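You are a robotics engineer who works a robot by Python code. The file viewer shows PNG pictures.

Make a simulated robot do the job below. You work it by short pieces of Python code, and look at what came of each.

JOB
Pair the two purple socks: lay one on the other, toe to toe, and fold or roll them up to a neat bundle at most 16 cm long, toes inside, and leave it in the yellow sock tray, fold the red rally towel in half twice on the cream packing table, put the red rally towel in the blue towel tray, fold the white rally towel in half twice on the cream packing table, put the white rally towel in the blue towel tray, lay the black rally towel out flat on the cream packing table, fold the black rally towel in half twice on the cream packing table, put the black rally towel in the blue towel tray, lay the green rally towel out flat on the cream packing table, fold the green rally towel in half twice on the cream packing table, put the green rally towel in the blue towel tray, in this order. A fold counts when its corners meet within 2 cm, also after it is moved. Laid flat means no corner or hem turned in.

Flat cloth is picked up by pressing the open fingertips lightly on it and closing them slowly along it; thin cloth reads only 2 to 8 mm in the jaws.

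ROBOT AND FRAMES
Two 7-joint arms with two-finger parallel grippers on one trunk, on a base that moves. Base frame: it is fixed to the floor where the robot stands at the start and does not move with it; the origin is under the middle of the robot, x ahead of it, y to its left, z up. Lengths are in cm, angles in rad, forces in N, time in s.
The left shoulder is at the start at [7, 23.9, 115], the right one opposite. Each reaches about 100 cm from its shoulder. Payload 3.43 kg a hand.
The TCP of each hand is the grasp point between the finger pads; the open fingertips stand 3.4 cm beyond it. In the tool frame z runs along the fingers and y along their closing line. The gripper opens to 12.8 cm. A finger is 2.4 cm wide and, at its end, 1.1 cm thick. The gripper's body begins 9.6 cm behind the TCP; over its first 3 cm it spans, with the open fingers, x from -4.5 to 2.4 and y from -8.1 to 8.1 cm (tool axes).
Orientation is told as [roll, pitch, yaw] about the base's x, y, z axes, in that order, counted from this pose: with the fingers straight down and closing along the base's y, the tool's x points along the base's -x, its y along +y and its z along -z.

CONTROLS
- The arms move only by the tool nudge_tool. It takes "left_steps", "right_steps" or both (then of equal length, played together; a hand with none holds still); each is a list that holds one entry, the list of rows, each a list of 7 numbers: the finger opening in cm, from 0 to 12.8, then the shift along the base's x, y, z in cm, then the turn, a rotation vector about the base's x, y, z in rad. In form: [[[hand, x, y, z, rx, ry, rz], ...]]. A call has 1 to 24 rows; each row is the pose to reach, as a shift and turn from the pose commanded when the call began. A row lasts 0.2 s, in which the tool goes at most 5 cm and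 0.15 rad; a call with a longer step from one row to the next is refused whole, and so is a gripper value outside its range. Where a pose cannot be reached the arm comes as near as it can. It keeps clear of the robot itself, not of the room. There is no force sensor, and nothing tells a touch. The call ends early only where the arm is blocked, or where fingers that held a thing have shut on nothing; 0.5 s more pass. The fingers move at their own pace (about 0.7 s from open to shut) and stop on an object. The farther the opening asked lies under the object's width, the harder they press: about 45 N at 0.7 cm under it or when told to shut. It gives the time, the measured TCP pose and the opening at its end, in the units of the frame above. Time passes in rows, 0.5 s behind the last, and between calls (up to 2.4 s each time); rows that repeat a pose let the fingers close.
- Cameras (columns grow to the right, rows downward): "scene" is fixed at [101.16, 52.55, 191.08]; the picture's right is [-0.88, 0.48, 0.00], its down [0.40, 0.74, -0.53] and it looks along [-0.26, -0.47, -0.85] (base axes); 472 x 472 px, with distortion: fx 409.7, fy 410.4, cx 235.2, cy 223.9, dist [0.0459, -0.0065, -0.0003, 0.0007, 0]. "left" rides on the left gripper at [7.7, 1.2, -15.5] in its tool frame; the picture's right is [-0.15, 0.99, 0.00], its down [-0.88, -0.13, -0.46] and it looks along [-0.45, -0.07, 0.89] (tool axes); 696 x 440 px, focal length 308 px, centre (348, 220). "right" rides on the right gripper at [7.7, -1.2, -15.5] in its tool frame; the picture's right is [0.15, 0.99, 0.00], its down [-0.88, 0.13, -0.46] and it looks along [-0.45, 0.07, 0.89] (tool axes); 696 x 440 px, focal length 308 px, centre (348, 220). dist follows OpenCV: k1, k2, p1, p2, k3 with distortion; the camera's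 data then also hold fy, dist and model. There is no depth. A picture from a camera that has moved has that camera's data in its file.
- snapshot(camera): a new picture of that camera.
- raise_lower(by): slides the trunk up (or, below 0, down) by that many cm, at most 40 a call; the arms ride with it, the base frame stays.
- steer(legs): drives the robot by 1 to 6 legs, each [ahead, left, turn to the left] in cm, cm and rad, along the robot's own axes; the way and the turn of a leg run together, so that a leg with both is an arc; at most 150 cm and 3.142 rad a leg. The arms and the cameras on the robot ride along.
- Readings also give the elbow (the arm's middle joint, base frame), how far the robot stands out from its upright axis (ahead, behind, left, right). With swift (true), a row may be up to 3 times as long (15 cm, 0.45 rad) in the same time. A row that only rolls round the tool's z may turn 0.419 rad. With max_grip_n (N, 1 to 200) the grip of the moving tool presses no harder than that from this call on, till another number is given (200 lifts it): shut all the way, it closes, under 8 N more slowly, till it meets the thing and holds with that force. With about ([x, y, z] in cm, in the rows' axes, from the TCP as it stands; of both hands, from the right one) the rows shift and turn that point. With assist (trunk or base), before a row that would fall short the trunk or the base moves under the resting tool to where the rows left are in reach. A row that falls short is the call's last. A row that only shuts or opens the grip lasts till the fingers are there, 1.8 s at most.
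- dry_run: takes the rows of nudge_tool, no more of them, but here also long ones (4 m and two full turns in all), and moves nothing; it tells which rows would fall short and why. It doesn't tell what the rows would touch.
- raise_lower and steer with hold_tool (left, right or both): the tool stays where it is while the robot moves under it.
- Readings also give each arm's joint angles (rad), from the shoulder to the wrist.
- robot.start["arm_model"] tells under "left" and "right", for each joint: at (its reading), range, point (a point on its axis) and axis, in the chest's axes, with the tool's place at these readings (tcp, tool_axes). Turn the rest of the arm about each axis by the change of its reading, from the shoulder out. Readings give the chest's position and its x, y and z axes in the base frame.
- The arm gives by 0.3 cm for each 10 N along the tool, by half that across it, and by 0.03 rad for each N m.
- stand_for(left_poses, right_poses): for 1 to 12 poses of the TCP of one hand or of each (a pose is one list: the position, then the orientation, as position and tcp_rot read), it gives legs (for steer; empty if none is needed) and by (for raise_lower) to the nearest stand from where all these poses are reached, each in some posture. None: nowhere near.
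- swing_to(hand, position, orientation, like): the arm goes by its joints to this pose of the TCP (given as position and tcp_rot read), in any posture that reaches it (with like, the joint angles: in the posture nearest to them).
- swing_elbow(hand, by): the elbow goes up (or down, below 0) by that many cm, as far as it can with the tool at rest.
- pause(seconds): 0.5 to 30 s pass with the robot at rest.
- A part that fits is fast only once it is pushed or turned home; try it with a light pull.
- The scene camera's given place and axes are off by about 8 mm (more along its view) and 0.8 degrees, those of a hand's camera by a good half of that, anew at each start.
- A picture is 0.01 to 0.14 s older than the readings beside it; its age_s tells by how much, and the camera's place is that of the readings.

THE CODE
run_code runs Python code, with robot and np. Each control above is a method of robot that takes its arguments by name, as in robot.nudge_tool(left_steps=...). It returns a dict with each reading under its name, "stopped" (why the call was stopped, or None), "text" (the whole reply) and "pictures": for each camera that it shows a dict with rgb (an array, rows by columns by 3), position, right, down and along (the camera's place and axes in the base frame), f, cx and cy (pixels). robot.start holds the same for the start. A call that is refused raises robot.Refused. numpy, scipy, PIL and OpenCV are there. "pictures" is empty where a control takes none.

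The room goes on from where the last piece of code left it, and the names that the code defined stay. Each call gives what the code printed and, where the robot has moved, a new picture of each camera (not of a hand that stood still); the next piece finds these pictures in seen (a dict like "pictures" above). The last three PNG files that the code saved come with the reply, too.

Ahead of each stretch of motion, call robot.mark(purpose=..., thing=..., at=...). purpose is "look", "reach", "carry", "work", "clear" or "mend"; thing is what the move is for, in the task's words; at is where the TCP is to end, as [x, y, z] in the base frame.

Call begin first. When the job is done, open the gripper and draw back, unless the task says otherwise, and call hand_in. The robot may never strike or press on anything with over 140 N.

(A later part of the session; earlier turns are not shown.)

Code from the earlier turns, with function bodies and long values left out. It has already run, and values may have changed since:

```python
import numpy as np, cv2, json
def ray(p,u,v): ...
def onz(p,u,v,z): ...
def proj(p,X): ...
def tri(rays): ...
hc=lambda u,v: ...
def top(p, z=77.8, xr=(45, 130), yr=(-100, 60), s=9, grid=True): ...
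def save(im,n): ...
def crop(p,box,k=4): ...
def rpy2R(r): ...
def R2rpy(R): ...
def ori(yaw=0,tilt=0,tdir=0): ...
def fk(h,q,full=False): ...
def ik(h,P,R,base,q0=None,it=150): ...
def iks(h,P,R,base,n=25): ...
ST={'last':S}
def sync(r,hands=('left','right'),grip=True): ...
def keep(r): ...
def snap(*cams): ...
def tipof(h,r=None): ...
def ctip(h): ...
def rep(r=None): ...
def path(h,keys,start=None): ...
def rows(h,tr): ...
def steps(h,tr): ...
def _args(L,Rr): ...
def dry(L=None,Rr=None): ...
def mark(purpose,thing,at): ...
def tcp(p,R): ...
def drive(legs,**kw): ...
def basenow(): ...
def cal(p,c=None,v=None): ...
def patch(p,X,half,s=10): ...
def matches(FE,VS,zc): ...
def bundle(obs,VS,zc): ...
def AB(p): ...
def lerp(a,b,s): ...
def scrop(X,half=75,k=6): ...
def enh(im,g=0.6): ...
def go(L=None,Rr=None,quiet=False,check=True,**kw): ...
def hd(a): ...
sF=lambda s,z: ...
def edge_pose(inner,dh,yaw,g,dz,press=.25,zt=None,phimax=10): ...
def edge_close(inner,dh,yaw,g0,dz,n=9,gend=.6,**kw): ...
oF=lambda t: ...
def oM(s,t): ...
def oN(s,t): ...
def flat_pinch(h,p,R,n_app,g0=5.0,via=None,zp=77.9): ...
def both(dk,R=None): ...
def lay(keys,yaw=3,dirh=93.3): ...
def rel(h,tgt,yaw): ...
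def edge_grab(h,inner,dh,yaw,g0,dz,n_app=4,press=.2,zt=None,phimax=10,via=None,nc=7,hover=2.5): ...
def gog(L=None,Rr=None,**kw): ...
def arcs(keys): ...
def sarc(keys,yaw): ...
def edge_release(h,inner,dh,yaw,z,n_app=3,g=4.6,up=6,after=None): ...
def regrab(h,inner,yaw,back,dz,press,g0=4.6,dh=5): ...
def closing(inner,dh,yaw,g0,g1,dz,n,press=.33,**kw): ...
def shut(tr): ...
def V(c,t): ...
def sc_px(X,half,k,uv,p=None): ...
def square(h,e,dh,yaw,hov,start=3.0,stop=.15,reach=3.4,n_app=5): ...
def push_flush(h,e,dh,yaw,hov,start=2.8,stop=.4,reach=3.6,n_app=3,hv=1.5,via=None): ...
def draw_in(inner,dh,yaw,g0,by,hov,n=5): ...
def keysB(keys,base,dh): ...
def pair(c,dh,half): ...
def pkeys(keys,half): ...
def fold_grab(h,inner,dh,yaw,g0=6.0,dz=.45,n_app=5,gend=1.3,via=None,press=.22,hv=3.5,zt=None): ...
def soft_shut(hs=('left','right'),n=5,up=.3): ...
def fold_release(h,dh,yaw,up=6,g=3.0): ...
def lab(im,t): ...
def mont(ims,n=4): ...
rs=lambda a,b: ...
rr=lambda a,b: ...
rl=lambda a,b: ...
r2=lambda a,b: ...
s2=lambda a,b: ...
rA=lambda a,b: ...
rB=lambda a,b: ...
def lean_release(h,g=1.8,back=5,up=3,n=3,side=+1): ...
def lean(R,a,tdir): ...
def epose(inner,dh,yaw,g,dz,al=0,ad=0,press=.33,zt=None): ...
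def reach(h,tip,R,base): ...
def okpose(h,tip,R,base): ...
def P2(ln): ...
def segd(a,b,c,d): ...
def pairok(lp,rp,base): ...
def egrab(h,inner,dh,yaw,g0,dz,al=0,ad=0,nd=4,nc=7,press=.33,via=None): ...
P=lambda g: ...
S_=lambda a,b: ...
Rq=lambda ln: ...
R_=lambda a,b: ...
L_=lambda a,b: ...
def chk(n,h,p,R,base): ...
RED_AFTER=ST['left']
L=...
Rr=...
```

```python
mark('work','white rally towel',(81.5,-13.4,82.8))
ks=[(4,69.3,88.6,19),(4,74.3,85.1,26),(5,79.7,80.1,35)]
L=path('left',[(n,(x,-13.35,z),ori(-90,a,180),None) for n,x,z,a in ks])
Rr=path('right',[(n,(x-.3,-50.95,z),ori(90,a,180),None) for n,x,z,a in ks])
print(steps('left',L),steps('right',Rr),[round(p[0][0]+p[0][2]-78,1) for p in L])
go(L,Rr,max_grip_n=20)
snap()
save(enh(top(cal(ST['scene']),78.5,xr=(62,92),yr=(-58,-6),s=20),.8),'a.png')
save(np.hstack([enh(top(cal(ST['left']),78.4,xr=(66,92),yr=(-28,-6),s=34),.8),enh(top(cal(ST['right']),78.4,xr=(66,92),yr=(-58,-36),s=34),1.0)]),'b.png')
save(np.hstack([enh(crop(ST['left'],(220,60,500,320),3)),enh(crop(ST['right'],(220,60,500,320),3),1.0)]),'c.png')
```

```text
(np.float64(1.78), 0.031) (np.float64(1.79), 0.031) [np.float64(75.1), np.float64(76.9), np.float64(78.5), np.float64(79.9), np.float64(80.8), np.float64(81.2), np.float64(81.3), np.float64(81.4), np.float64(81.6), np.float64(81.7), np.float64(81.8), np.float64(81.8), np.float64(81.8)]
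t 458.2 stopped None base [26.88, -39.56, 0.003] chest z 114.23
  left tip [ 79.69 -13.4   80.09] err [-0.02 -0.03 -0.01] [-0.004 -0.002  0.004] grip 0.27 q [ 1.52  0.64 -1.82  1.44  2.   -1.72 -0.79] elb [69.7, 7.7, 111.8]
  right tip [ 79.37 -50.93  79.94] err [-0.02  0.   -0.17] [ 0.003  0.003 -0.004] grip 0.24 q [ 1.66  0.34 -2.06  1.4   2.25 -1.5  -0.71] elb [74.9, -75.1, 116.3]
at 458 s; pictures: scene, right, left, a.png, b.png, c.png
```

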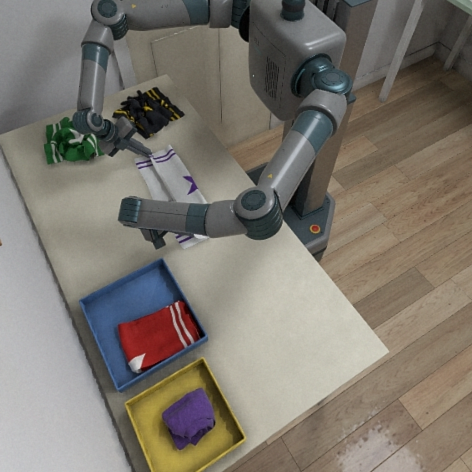

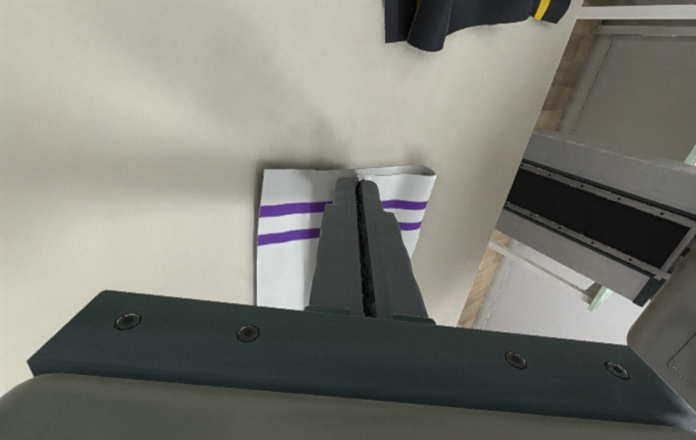

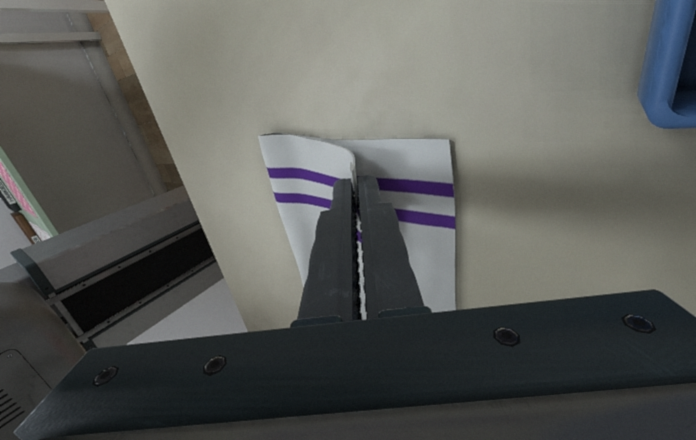

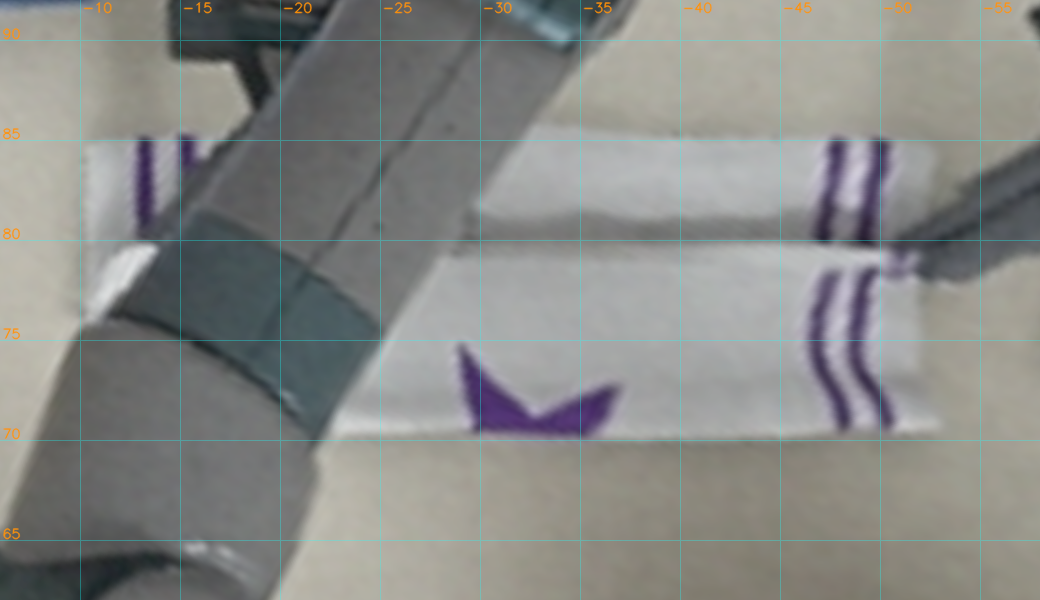

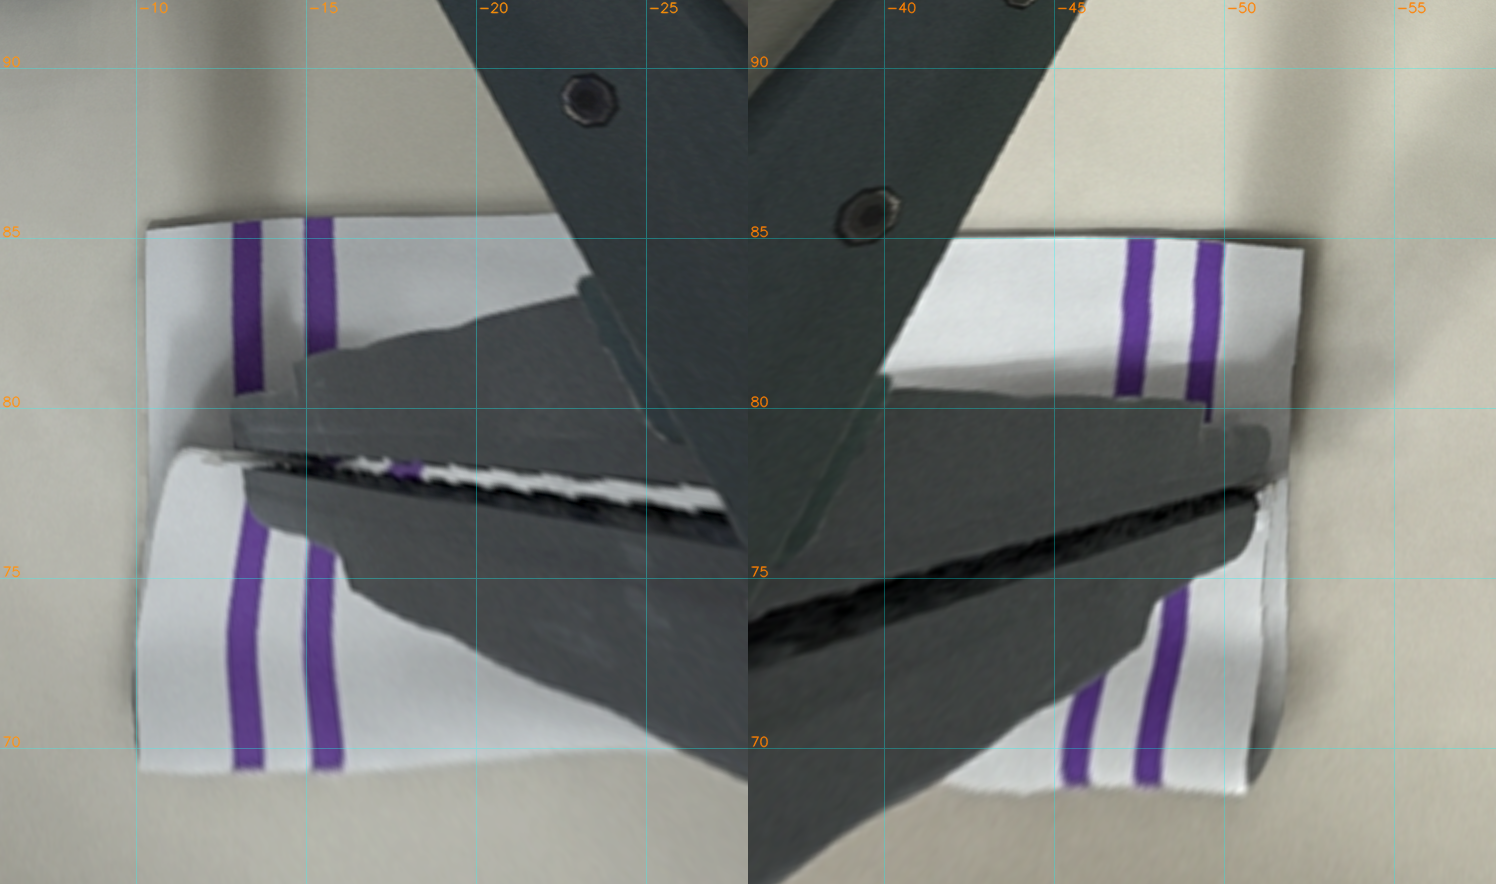

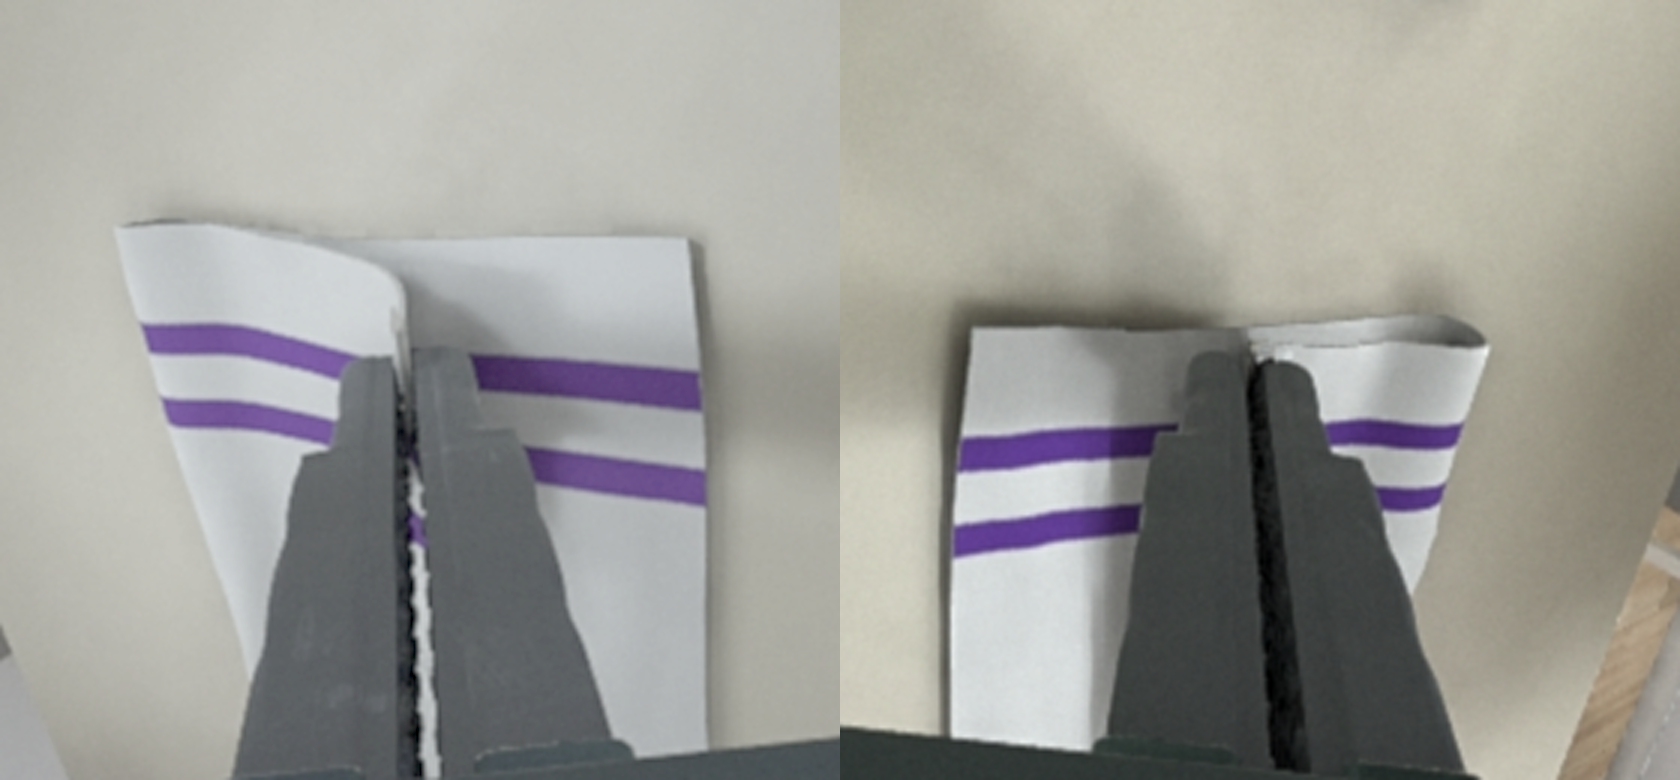

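```python
mark('work','white rally towel',(83.9,-14.2,82.4))
L=path('left',[(5,(81.9,-14.15,79.6),ori(-90,37,180),None)])
Rr=path('right',[(5,(81.45,-51.55,79.7),ori(90,37,180),None)])
go(L,Rr,max_grip_n=20,quiet=True)
snap('left','right');W1=(ST['left'],ST['right'])
mark('clear','white rally towel',(83,-13,92))
L=path('left',lean_release('left',g=2.4,back=4,up=2.5)+[(5,(83,-13,88),ori(-110,12,180),4.5)])
Rr=path('right',lean_release('right',g=2.4,back=4,up=2.5)+[(5,(82,-50,88),ori(75,12,180),4.5)])
go(L,Rr)
snap()
save(enh(top(cal(ST['scene']),78.5,xr=(62,92),yr=(-58,-6),s=20),.8),'a.png')
save(np.hstack([enh(top(cal(ST['left']),78.5,xr=(66,92),yr=(-28,-6),s=34),.8),enh(top(cal(ST['right']),78.5,xr=(66,92),yr=(-58,-36),s=34),1.0)]),'b.png')
save(np.hstack([enh(crop(ST['left'],(220,40,500,300),3)),enh(crop(ST['right'],(220,40,500,300),3),1.0)]),'c.png')
```

```text
t 462.7 stopped None base [26.88, -39.56, 0.003] chest z 114.18
  left tip [ 83.06 -13.    88.02] err [ 0.06 -0.01  0.01] [ 0.002  0.001 -0.002] grip 4.47 q [ 1.68  0.78 -1.72  1.74  1.8  -1.61 -0.97] elb [66.1, 12.4, 117.3]
  right tip [ 82.05 -49.98  87.96] err [ 0.05  0.02 -0.05] [0.    0.001 0.001] grip 4.56 q [ 1.95  0.4  -2.12  1.72  2.08 -1.24 -0.22] elb [72.0, -77.4, 127.5]
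at 463 s; pictures: scene, right, left, a.png, b.png, c.png
```

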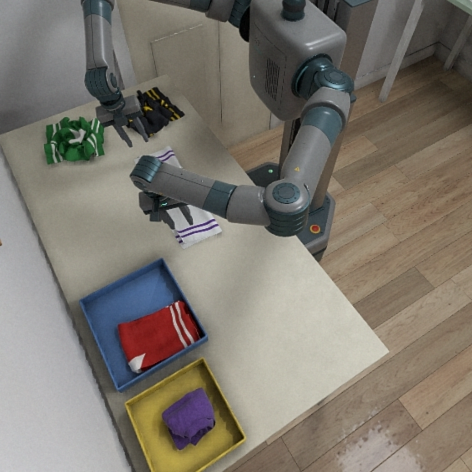

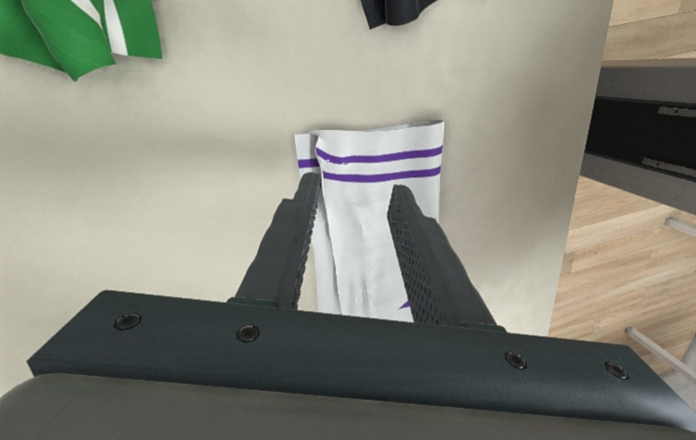

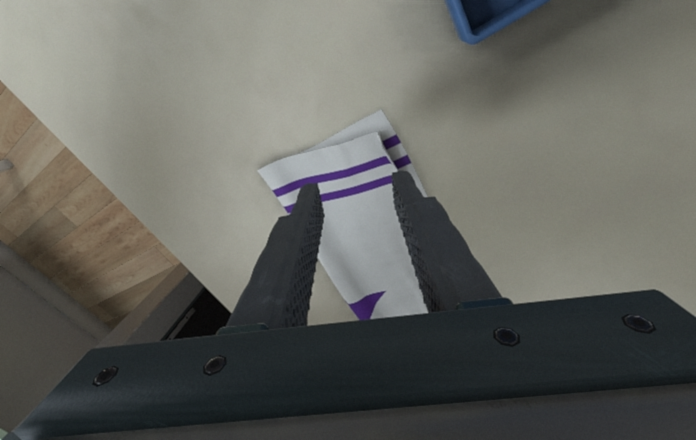

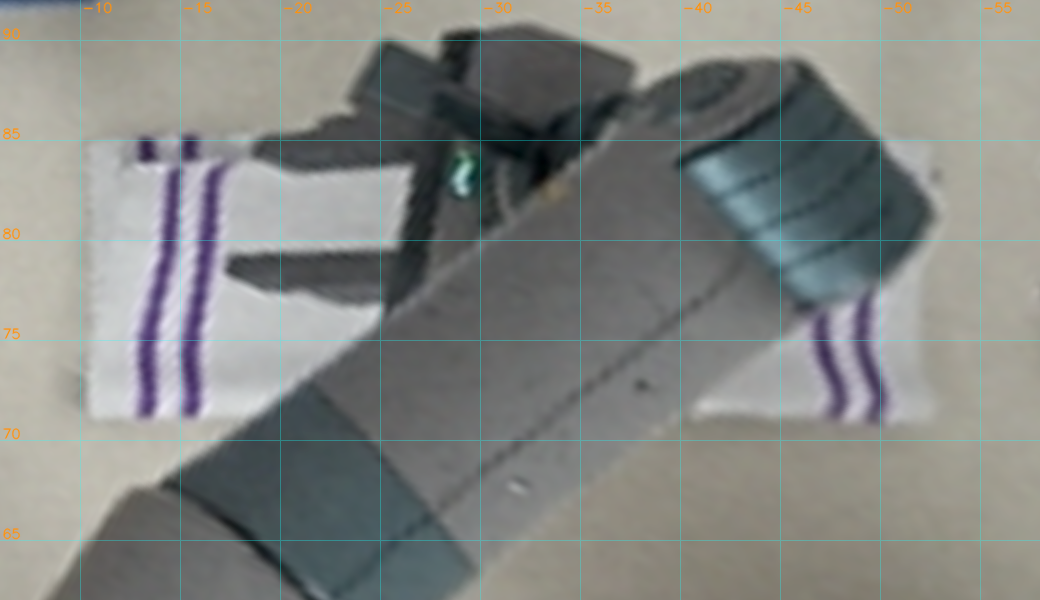

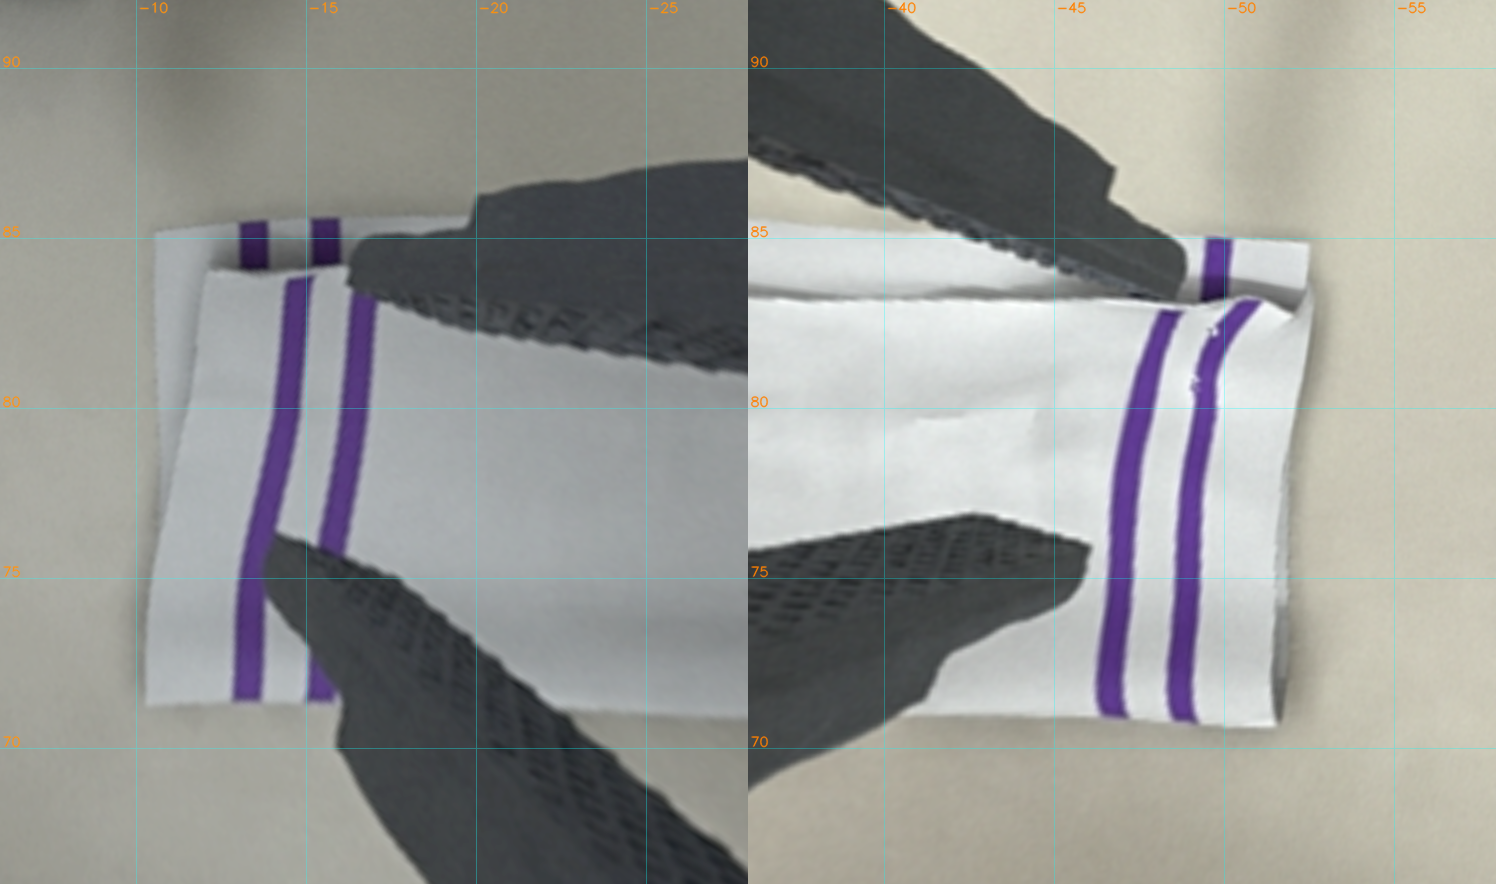

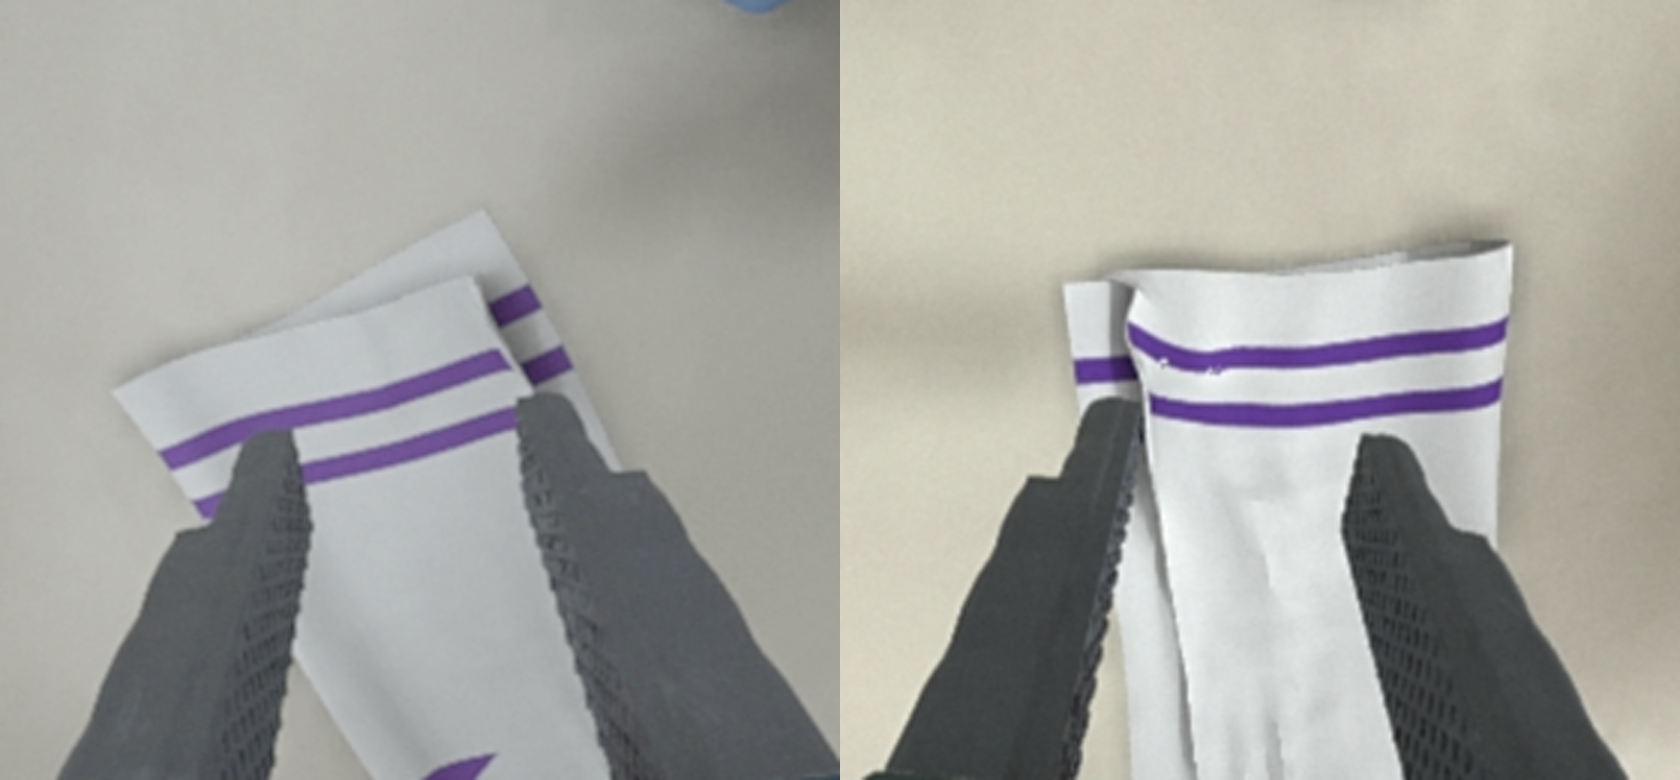

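```python
mark('work','white rally towel',(83.8,-13.9,81.6))
def pat(h,y,R,n0,x0=80.6,x1=83.7,zt=78.2,up=(83,0,85.5),gup=5.0):
    return path(h,[(n0,(x0-.3,y,81.2),R,1.0),(3,(x0+.3,y,79.15),None,None),(4,(x1-.2,y,78.75),None,None),(2,(x1,y,zt+.04),None,None),(2,(x1,y,zt),None,None),(5,(up[0],y+up[1],up[2]),None,gup)])
L=pat('left',-13.8,ori(-180),10,up=(82.6,1.8,84.5),gup=5.6);Rr=pat('right',-50.8,ori(0),10,x0=80.2,x1=83.3,up=(81,1,86))
print(steps('left',L),steps('right',Rr))
go(L,Rr)
snap()
save(enh(top(cal(ST['scene']),78.5,xr=(62,92),yr=(-58,-6),s=20),.8),'a.png')
save(np.hstack([enh(top(cal(ST['left']),78.4,xr=(66,92),yr=(-28,-6),s=34),.8),enh(top(cal(ST['right']),78.4,xr=(66,92),yr=(-58,-36),s=34),1.0)]),'b.png')
save(np.hstack([enh(crop(ST['left'],(220,40,500,300),3)),enh(crop(ST['right'],(220,40,500,300),3),1.0)]),'c.png')
```

```text
(np.float64(2.16), 0.124) (np.float64(2.66), 0.132)
t 468.9 stopped None base [26.88, -39.56, 0.003] chest z 114.2
  left tip [ 82.56 -12.05  84.49] err [-0.05 -0.04 -0.01] [-0.004 -0.002  0.   ] grip 5.61 q [ 1.63  0.89 -1.72  1.96  1.56 -1.46 -2.07] elb [63.1, 15.7, 115.5]
  right tip [ 80.98 -49.84  85.88] err [-0.02 -0.04 -0.12] [ 0.     0.    -0.002] grip 5.04 q [ 1.96  0.44 -2.12  1.95  1.78 -1.1   1.37] elb [71.3, -79.0, 127.7]
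at 469 s; pictures: scene, right, left, a.png, b.png, c.png
```

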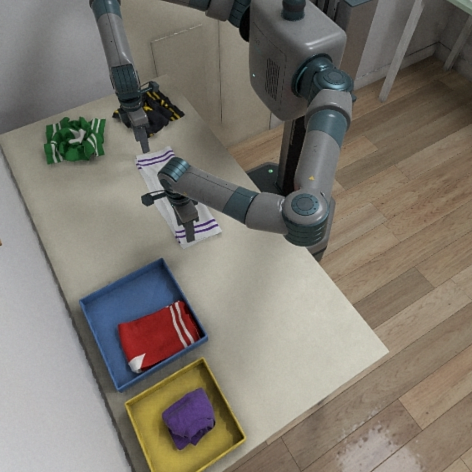

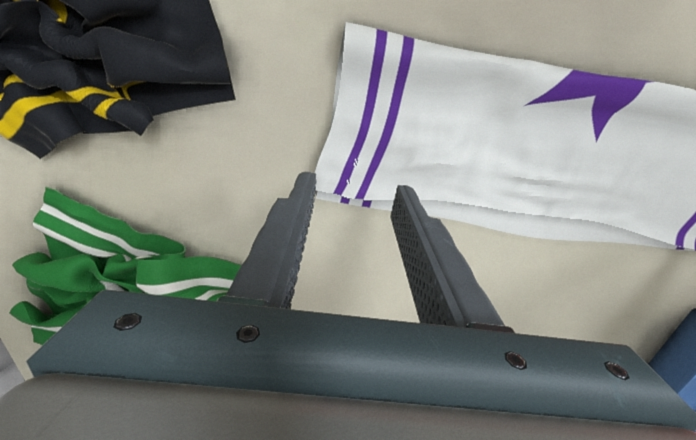

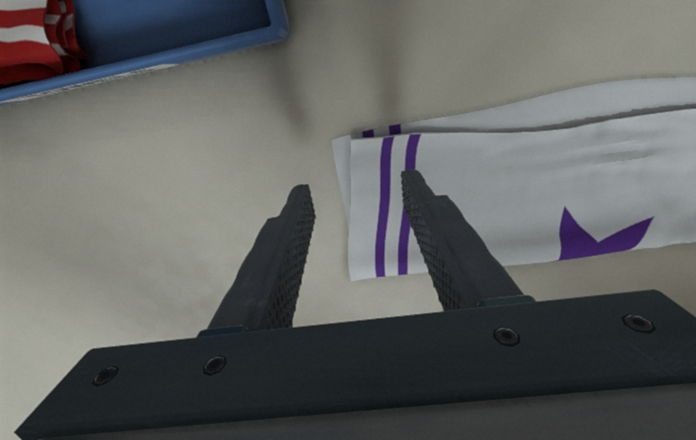

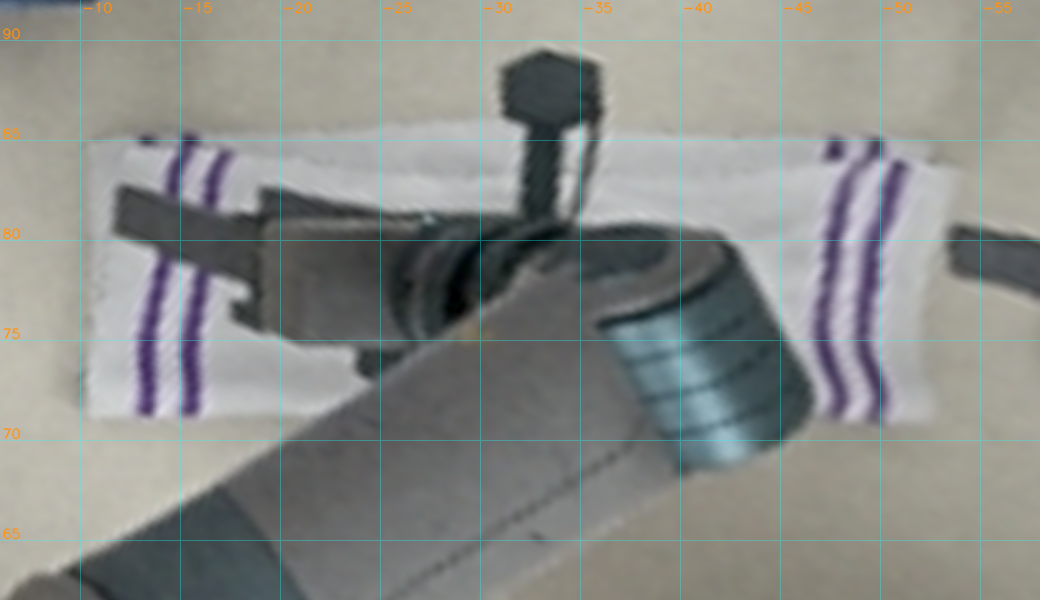

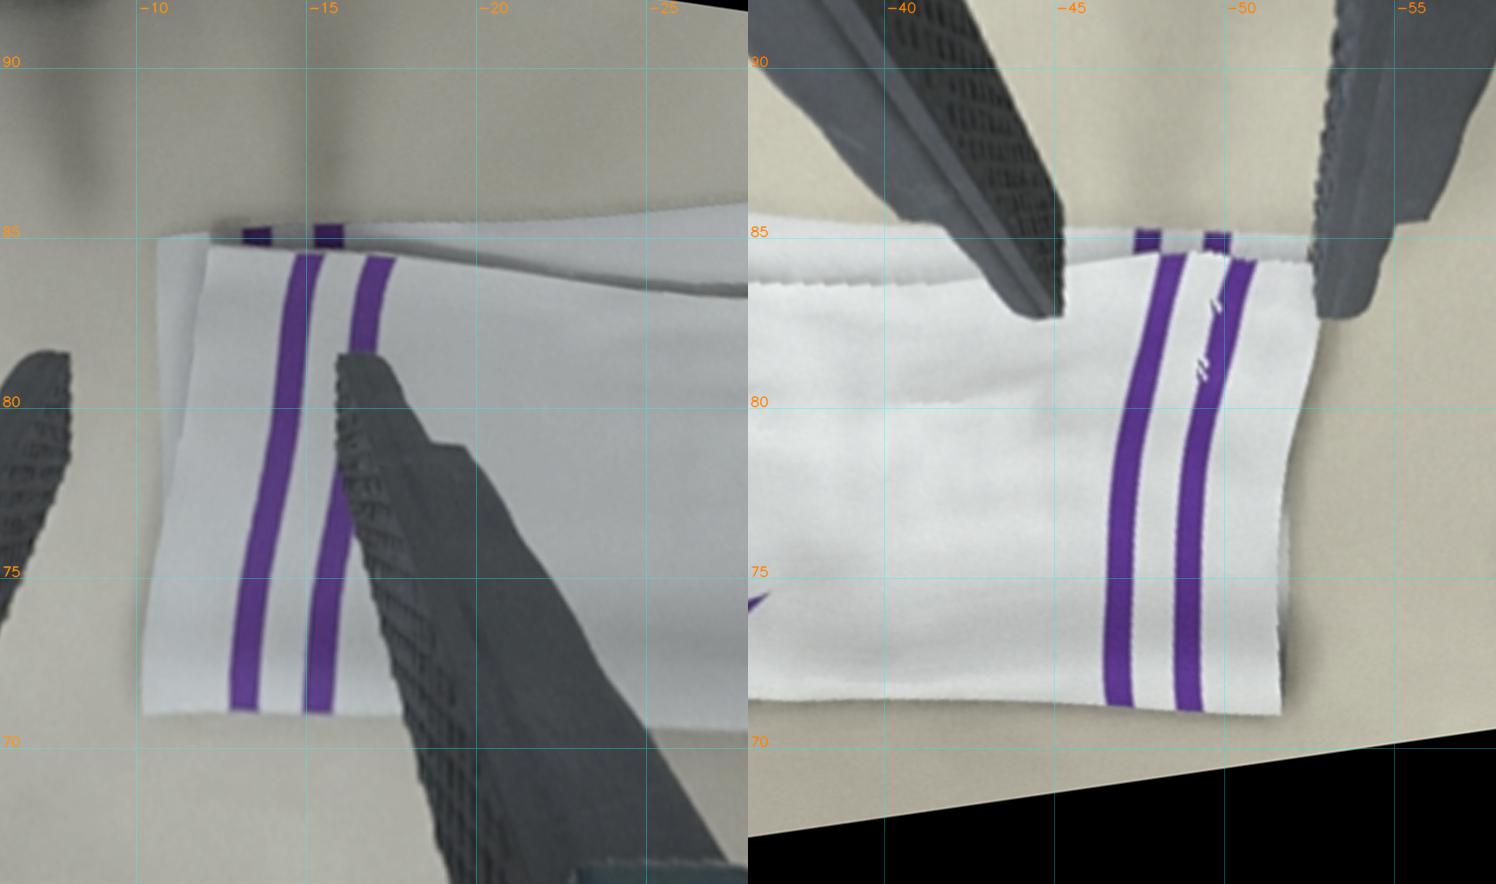

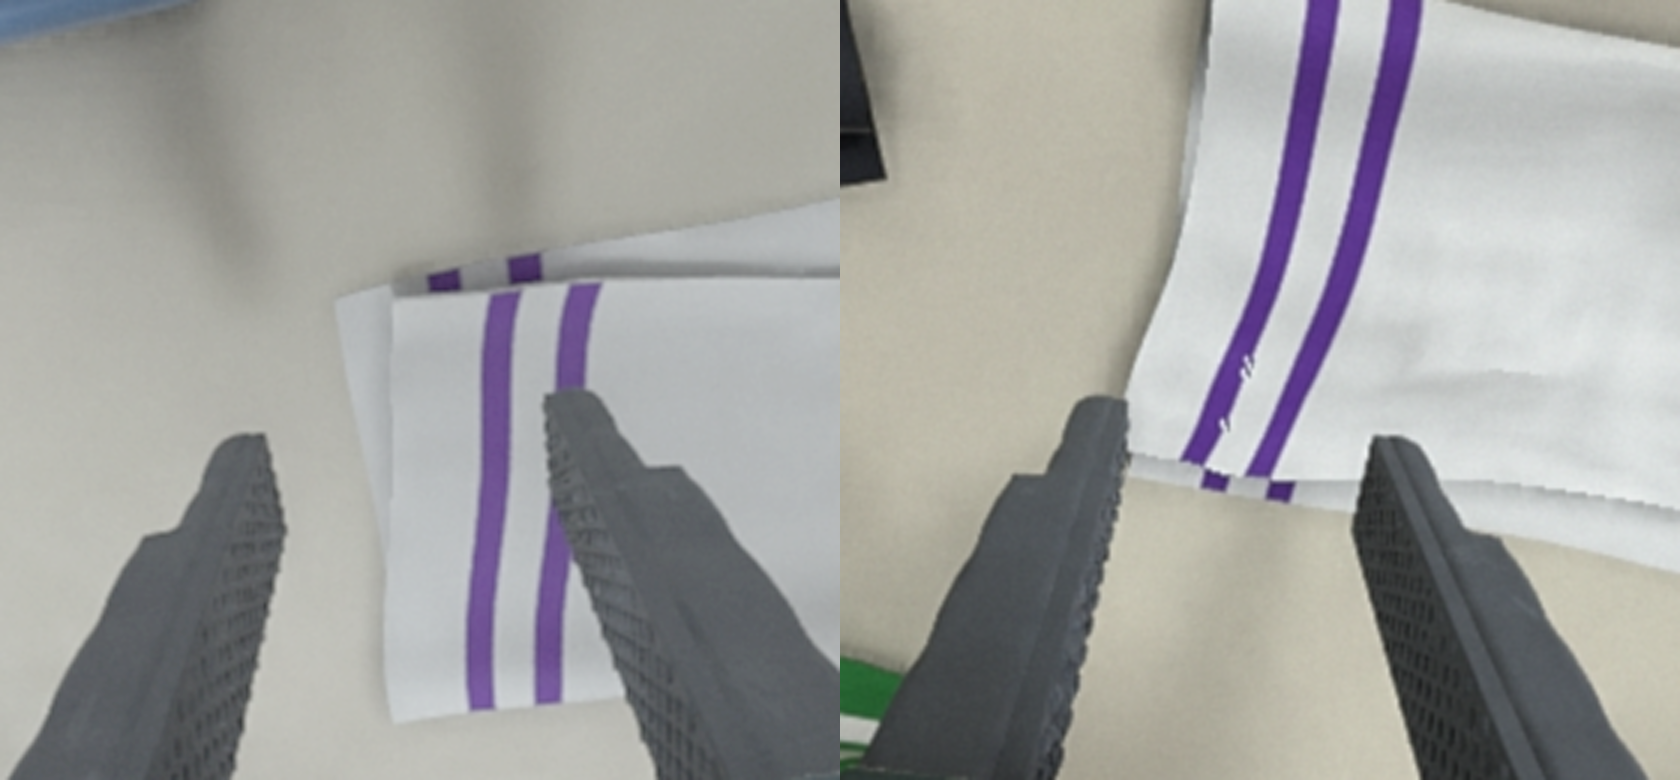

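```python
save(np.hstack([enh(top(V('left',t),78.8,xr=(64,88),yr=(-42,-22),s=30),.55) for t in (373.8,377.3,384.1)]),'a.png')
save(np.hstack([enh(top(V('right',t),78.8,xr=(62,86),yr=(-42,-22),s=30),.7) for t in (373.8,377.3,384.1)]),'b.png')
save(np.hstack([enh(top(V('left',362.5),78.4,xr=(66,90),yr=(-10,12),s=30),.55),enh(top(V('right',362.5),78.4,xr=(66,90),yr=(-10,12),s=30),.7)]),'c.png')
```

```text
at 469 s; pictures: a.png, b.png, c.png
```

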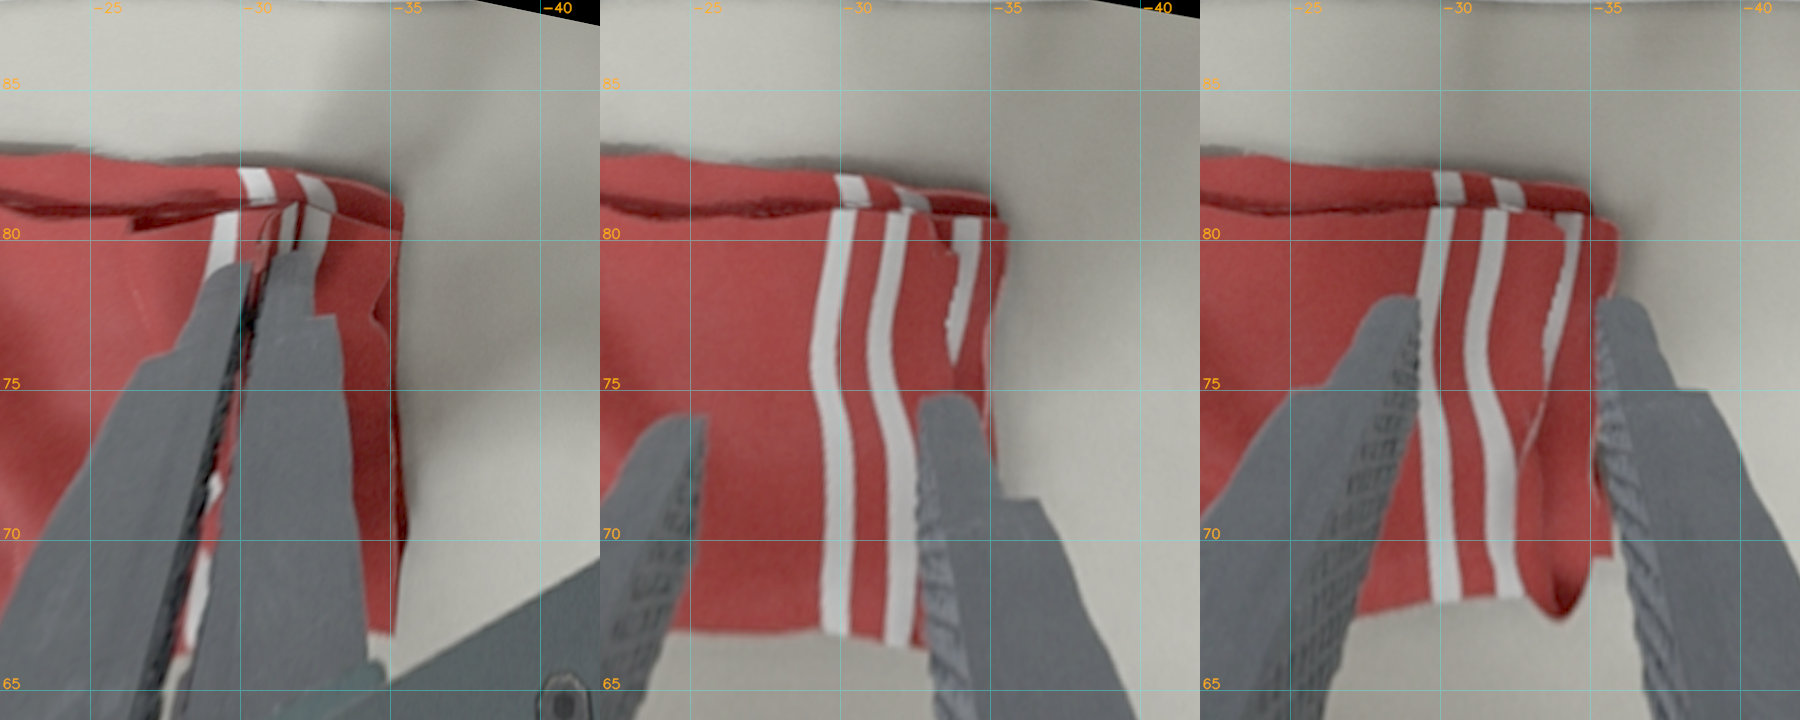

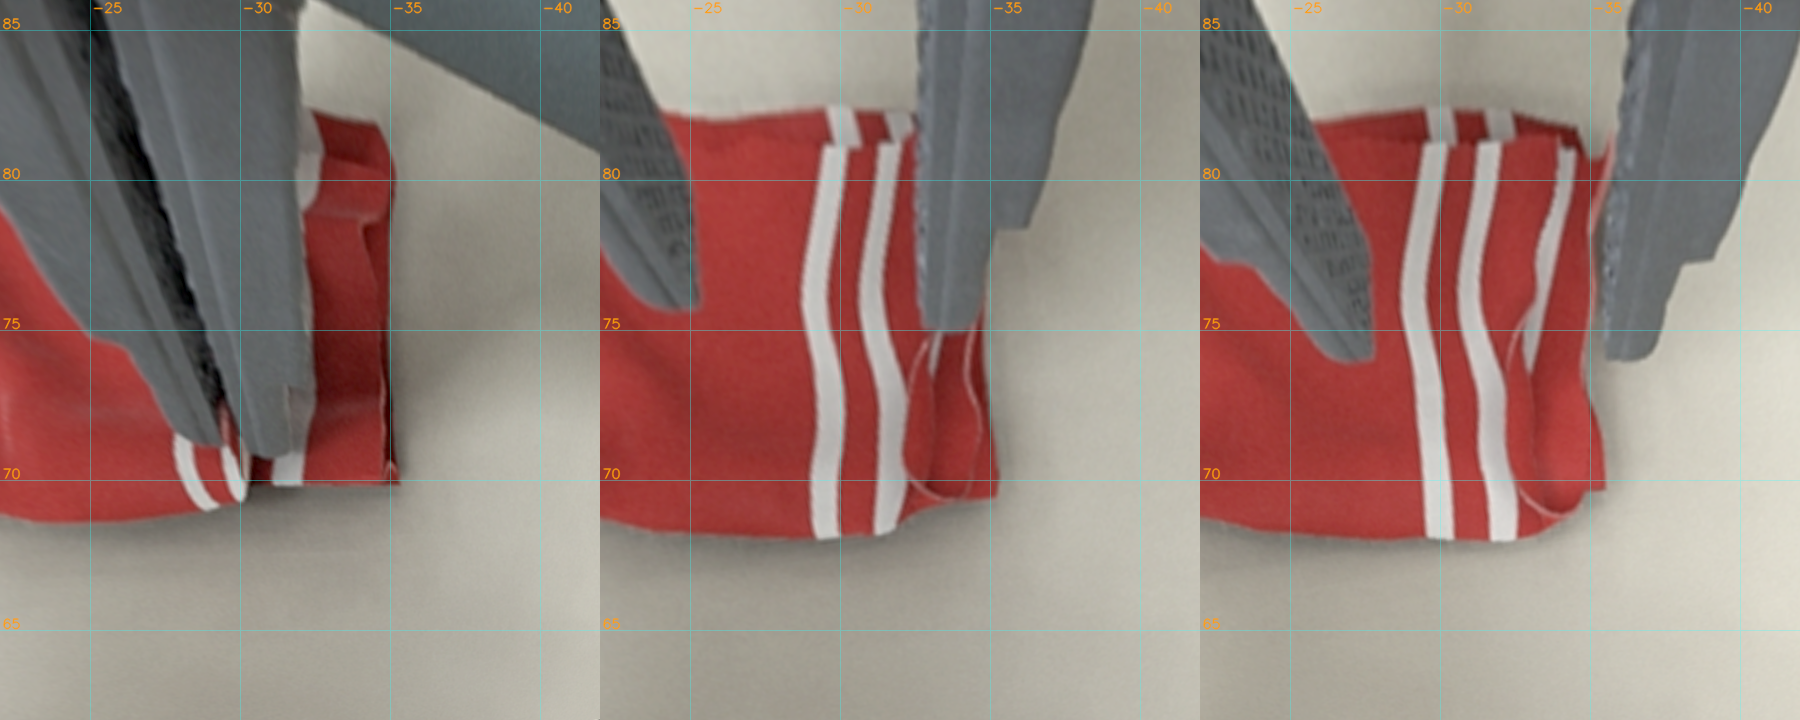

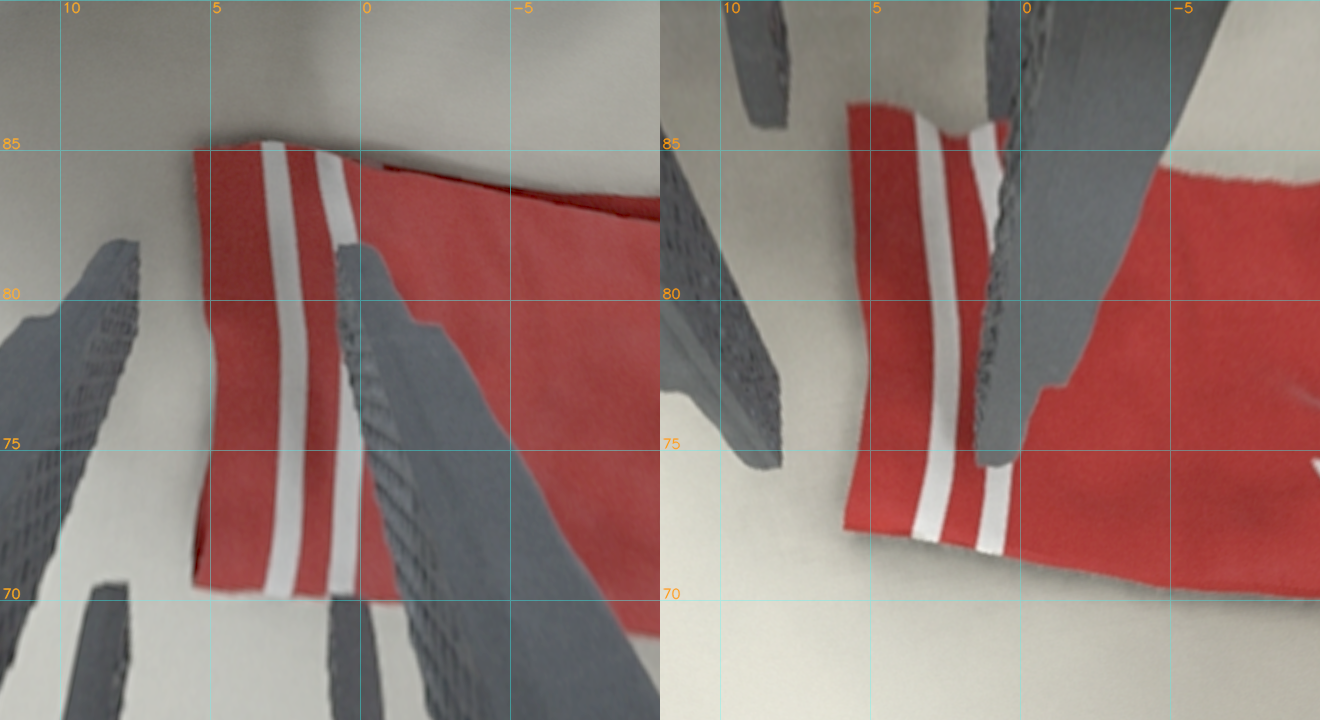

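```python
mark('reach','white rally towel',(83,-14.2,81.3))
AL=9;G0=5.4
IL,IR=(82.6,-14.5),(73.7,-14.0)
pl_,Rl_,_=epose(IL,-90,-180,G0,.19,AL,180);pr_,Rr_,_=epose(IR,-90,0,G0,.19,AL,0)
L=egrab('left',IL,-90,-180,G0,.19,AL,180,via=[(13,pl_+[0,0,3.5],Rl_,G0)])
Rr=egrab('right',IR,-90,0,G0,.19,AL,0,via=[(6,(74.5,-32,86),lean(ori(0),AL,0),G0),(7,pr_+[0,0,3.5],Rr_,G0)])
print(steps('left',L),steps('right',Rr))
go(L,Rr,max_grip_n=20)
snap()
save(np.hstack([enh(crop(ST['left'],(240,80,480,300),4),.8),enh(crop(ST['right'],(240,80,480,300),4),1.0)]),'a.png')
```

```text
(np.float64(1.05), 0.032) (np.float64(3.99), 0.032)
t 477.3 stopped None base [26.88, -39.57, 0.003] chest z 114.33
  left tip [ 82.7  -14.35  78.41] err [ 0.1  -0.14  0.16] [-0.004 -0.     0.   ] grip 0.33 q [ 1.49  0.82 -1.71  1.77  1.67 -1.39 -2.21] elb [64.9, 13.7, 111.5]
  right tip [ 73.63 -13.66  78.32] err [-0.06  0.03  0.07] [0.003 0.002 0.001] grip 0.87 q [ 1.57 -0.4  -1.83  1.36  1.48 -1.45  1.79] elb [71.8, -43.7, 113.4]
at 477 s; pictures: scene, right, left, a.png
```

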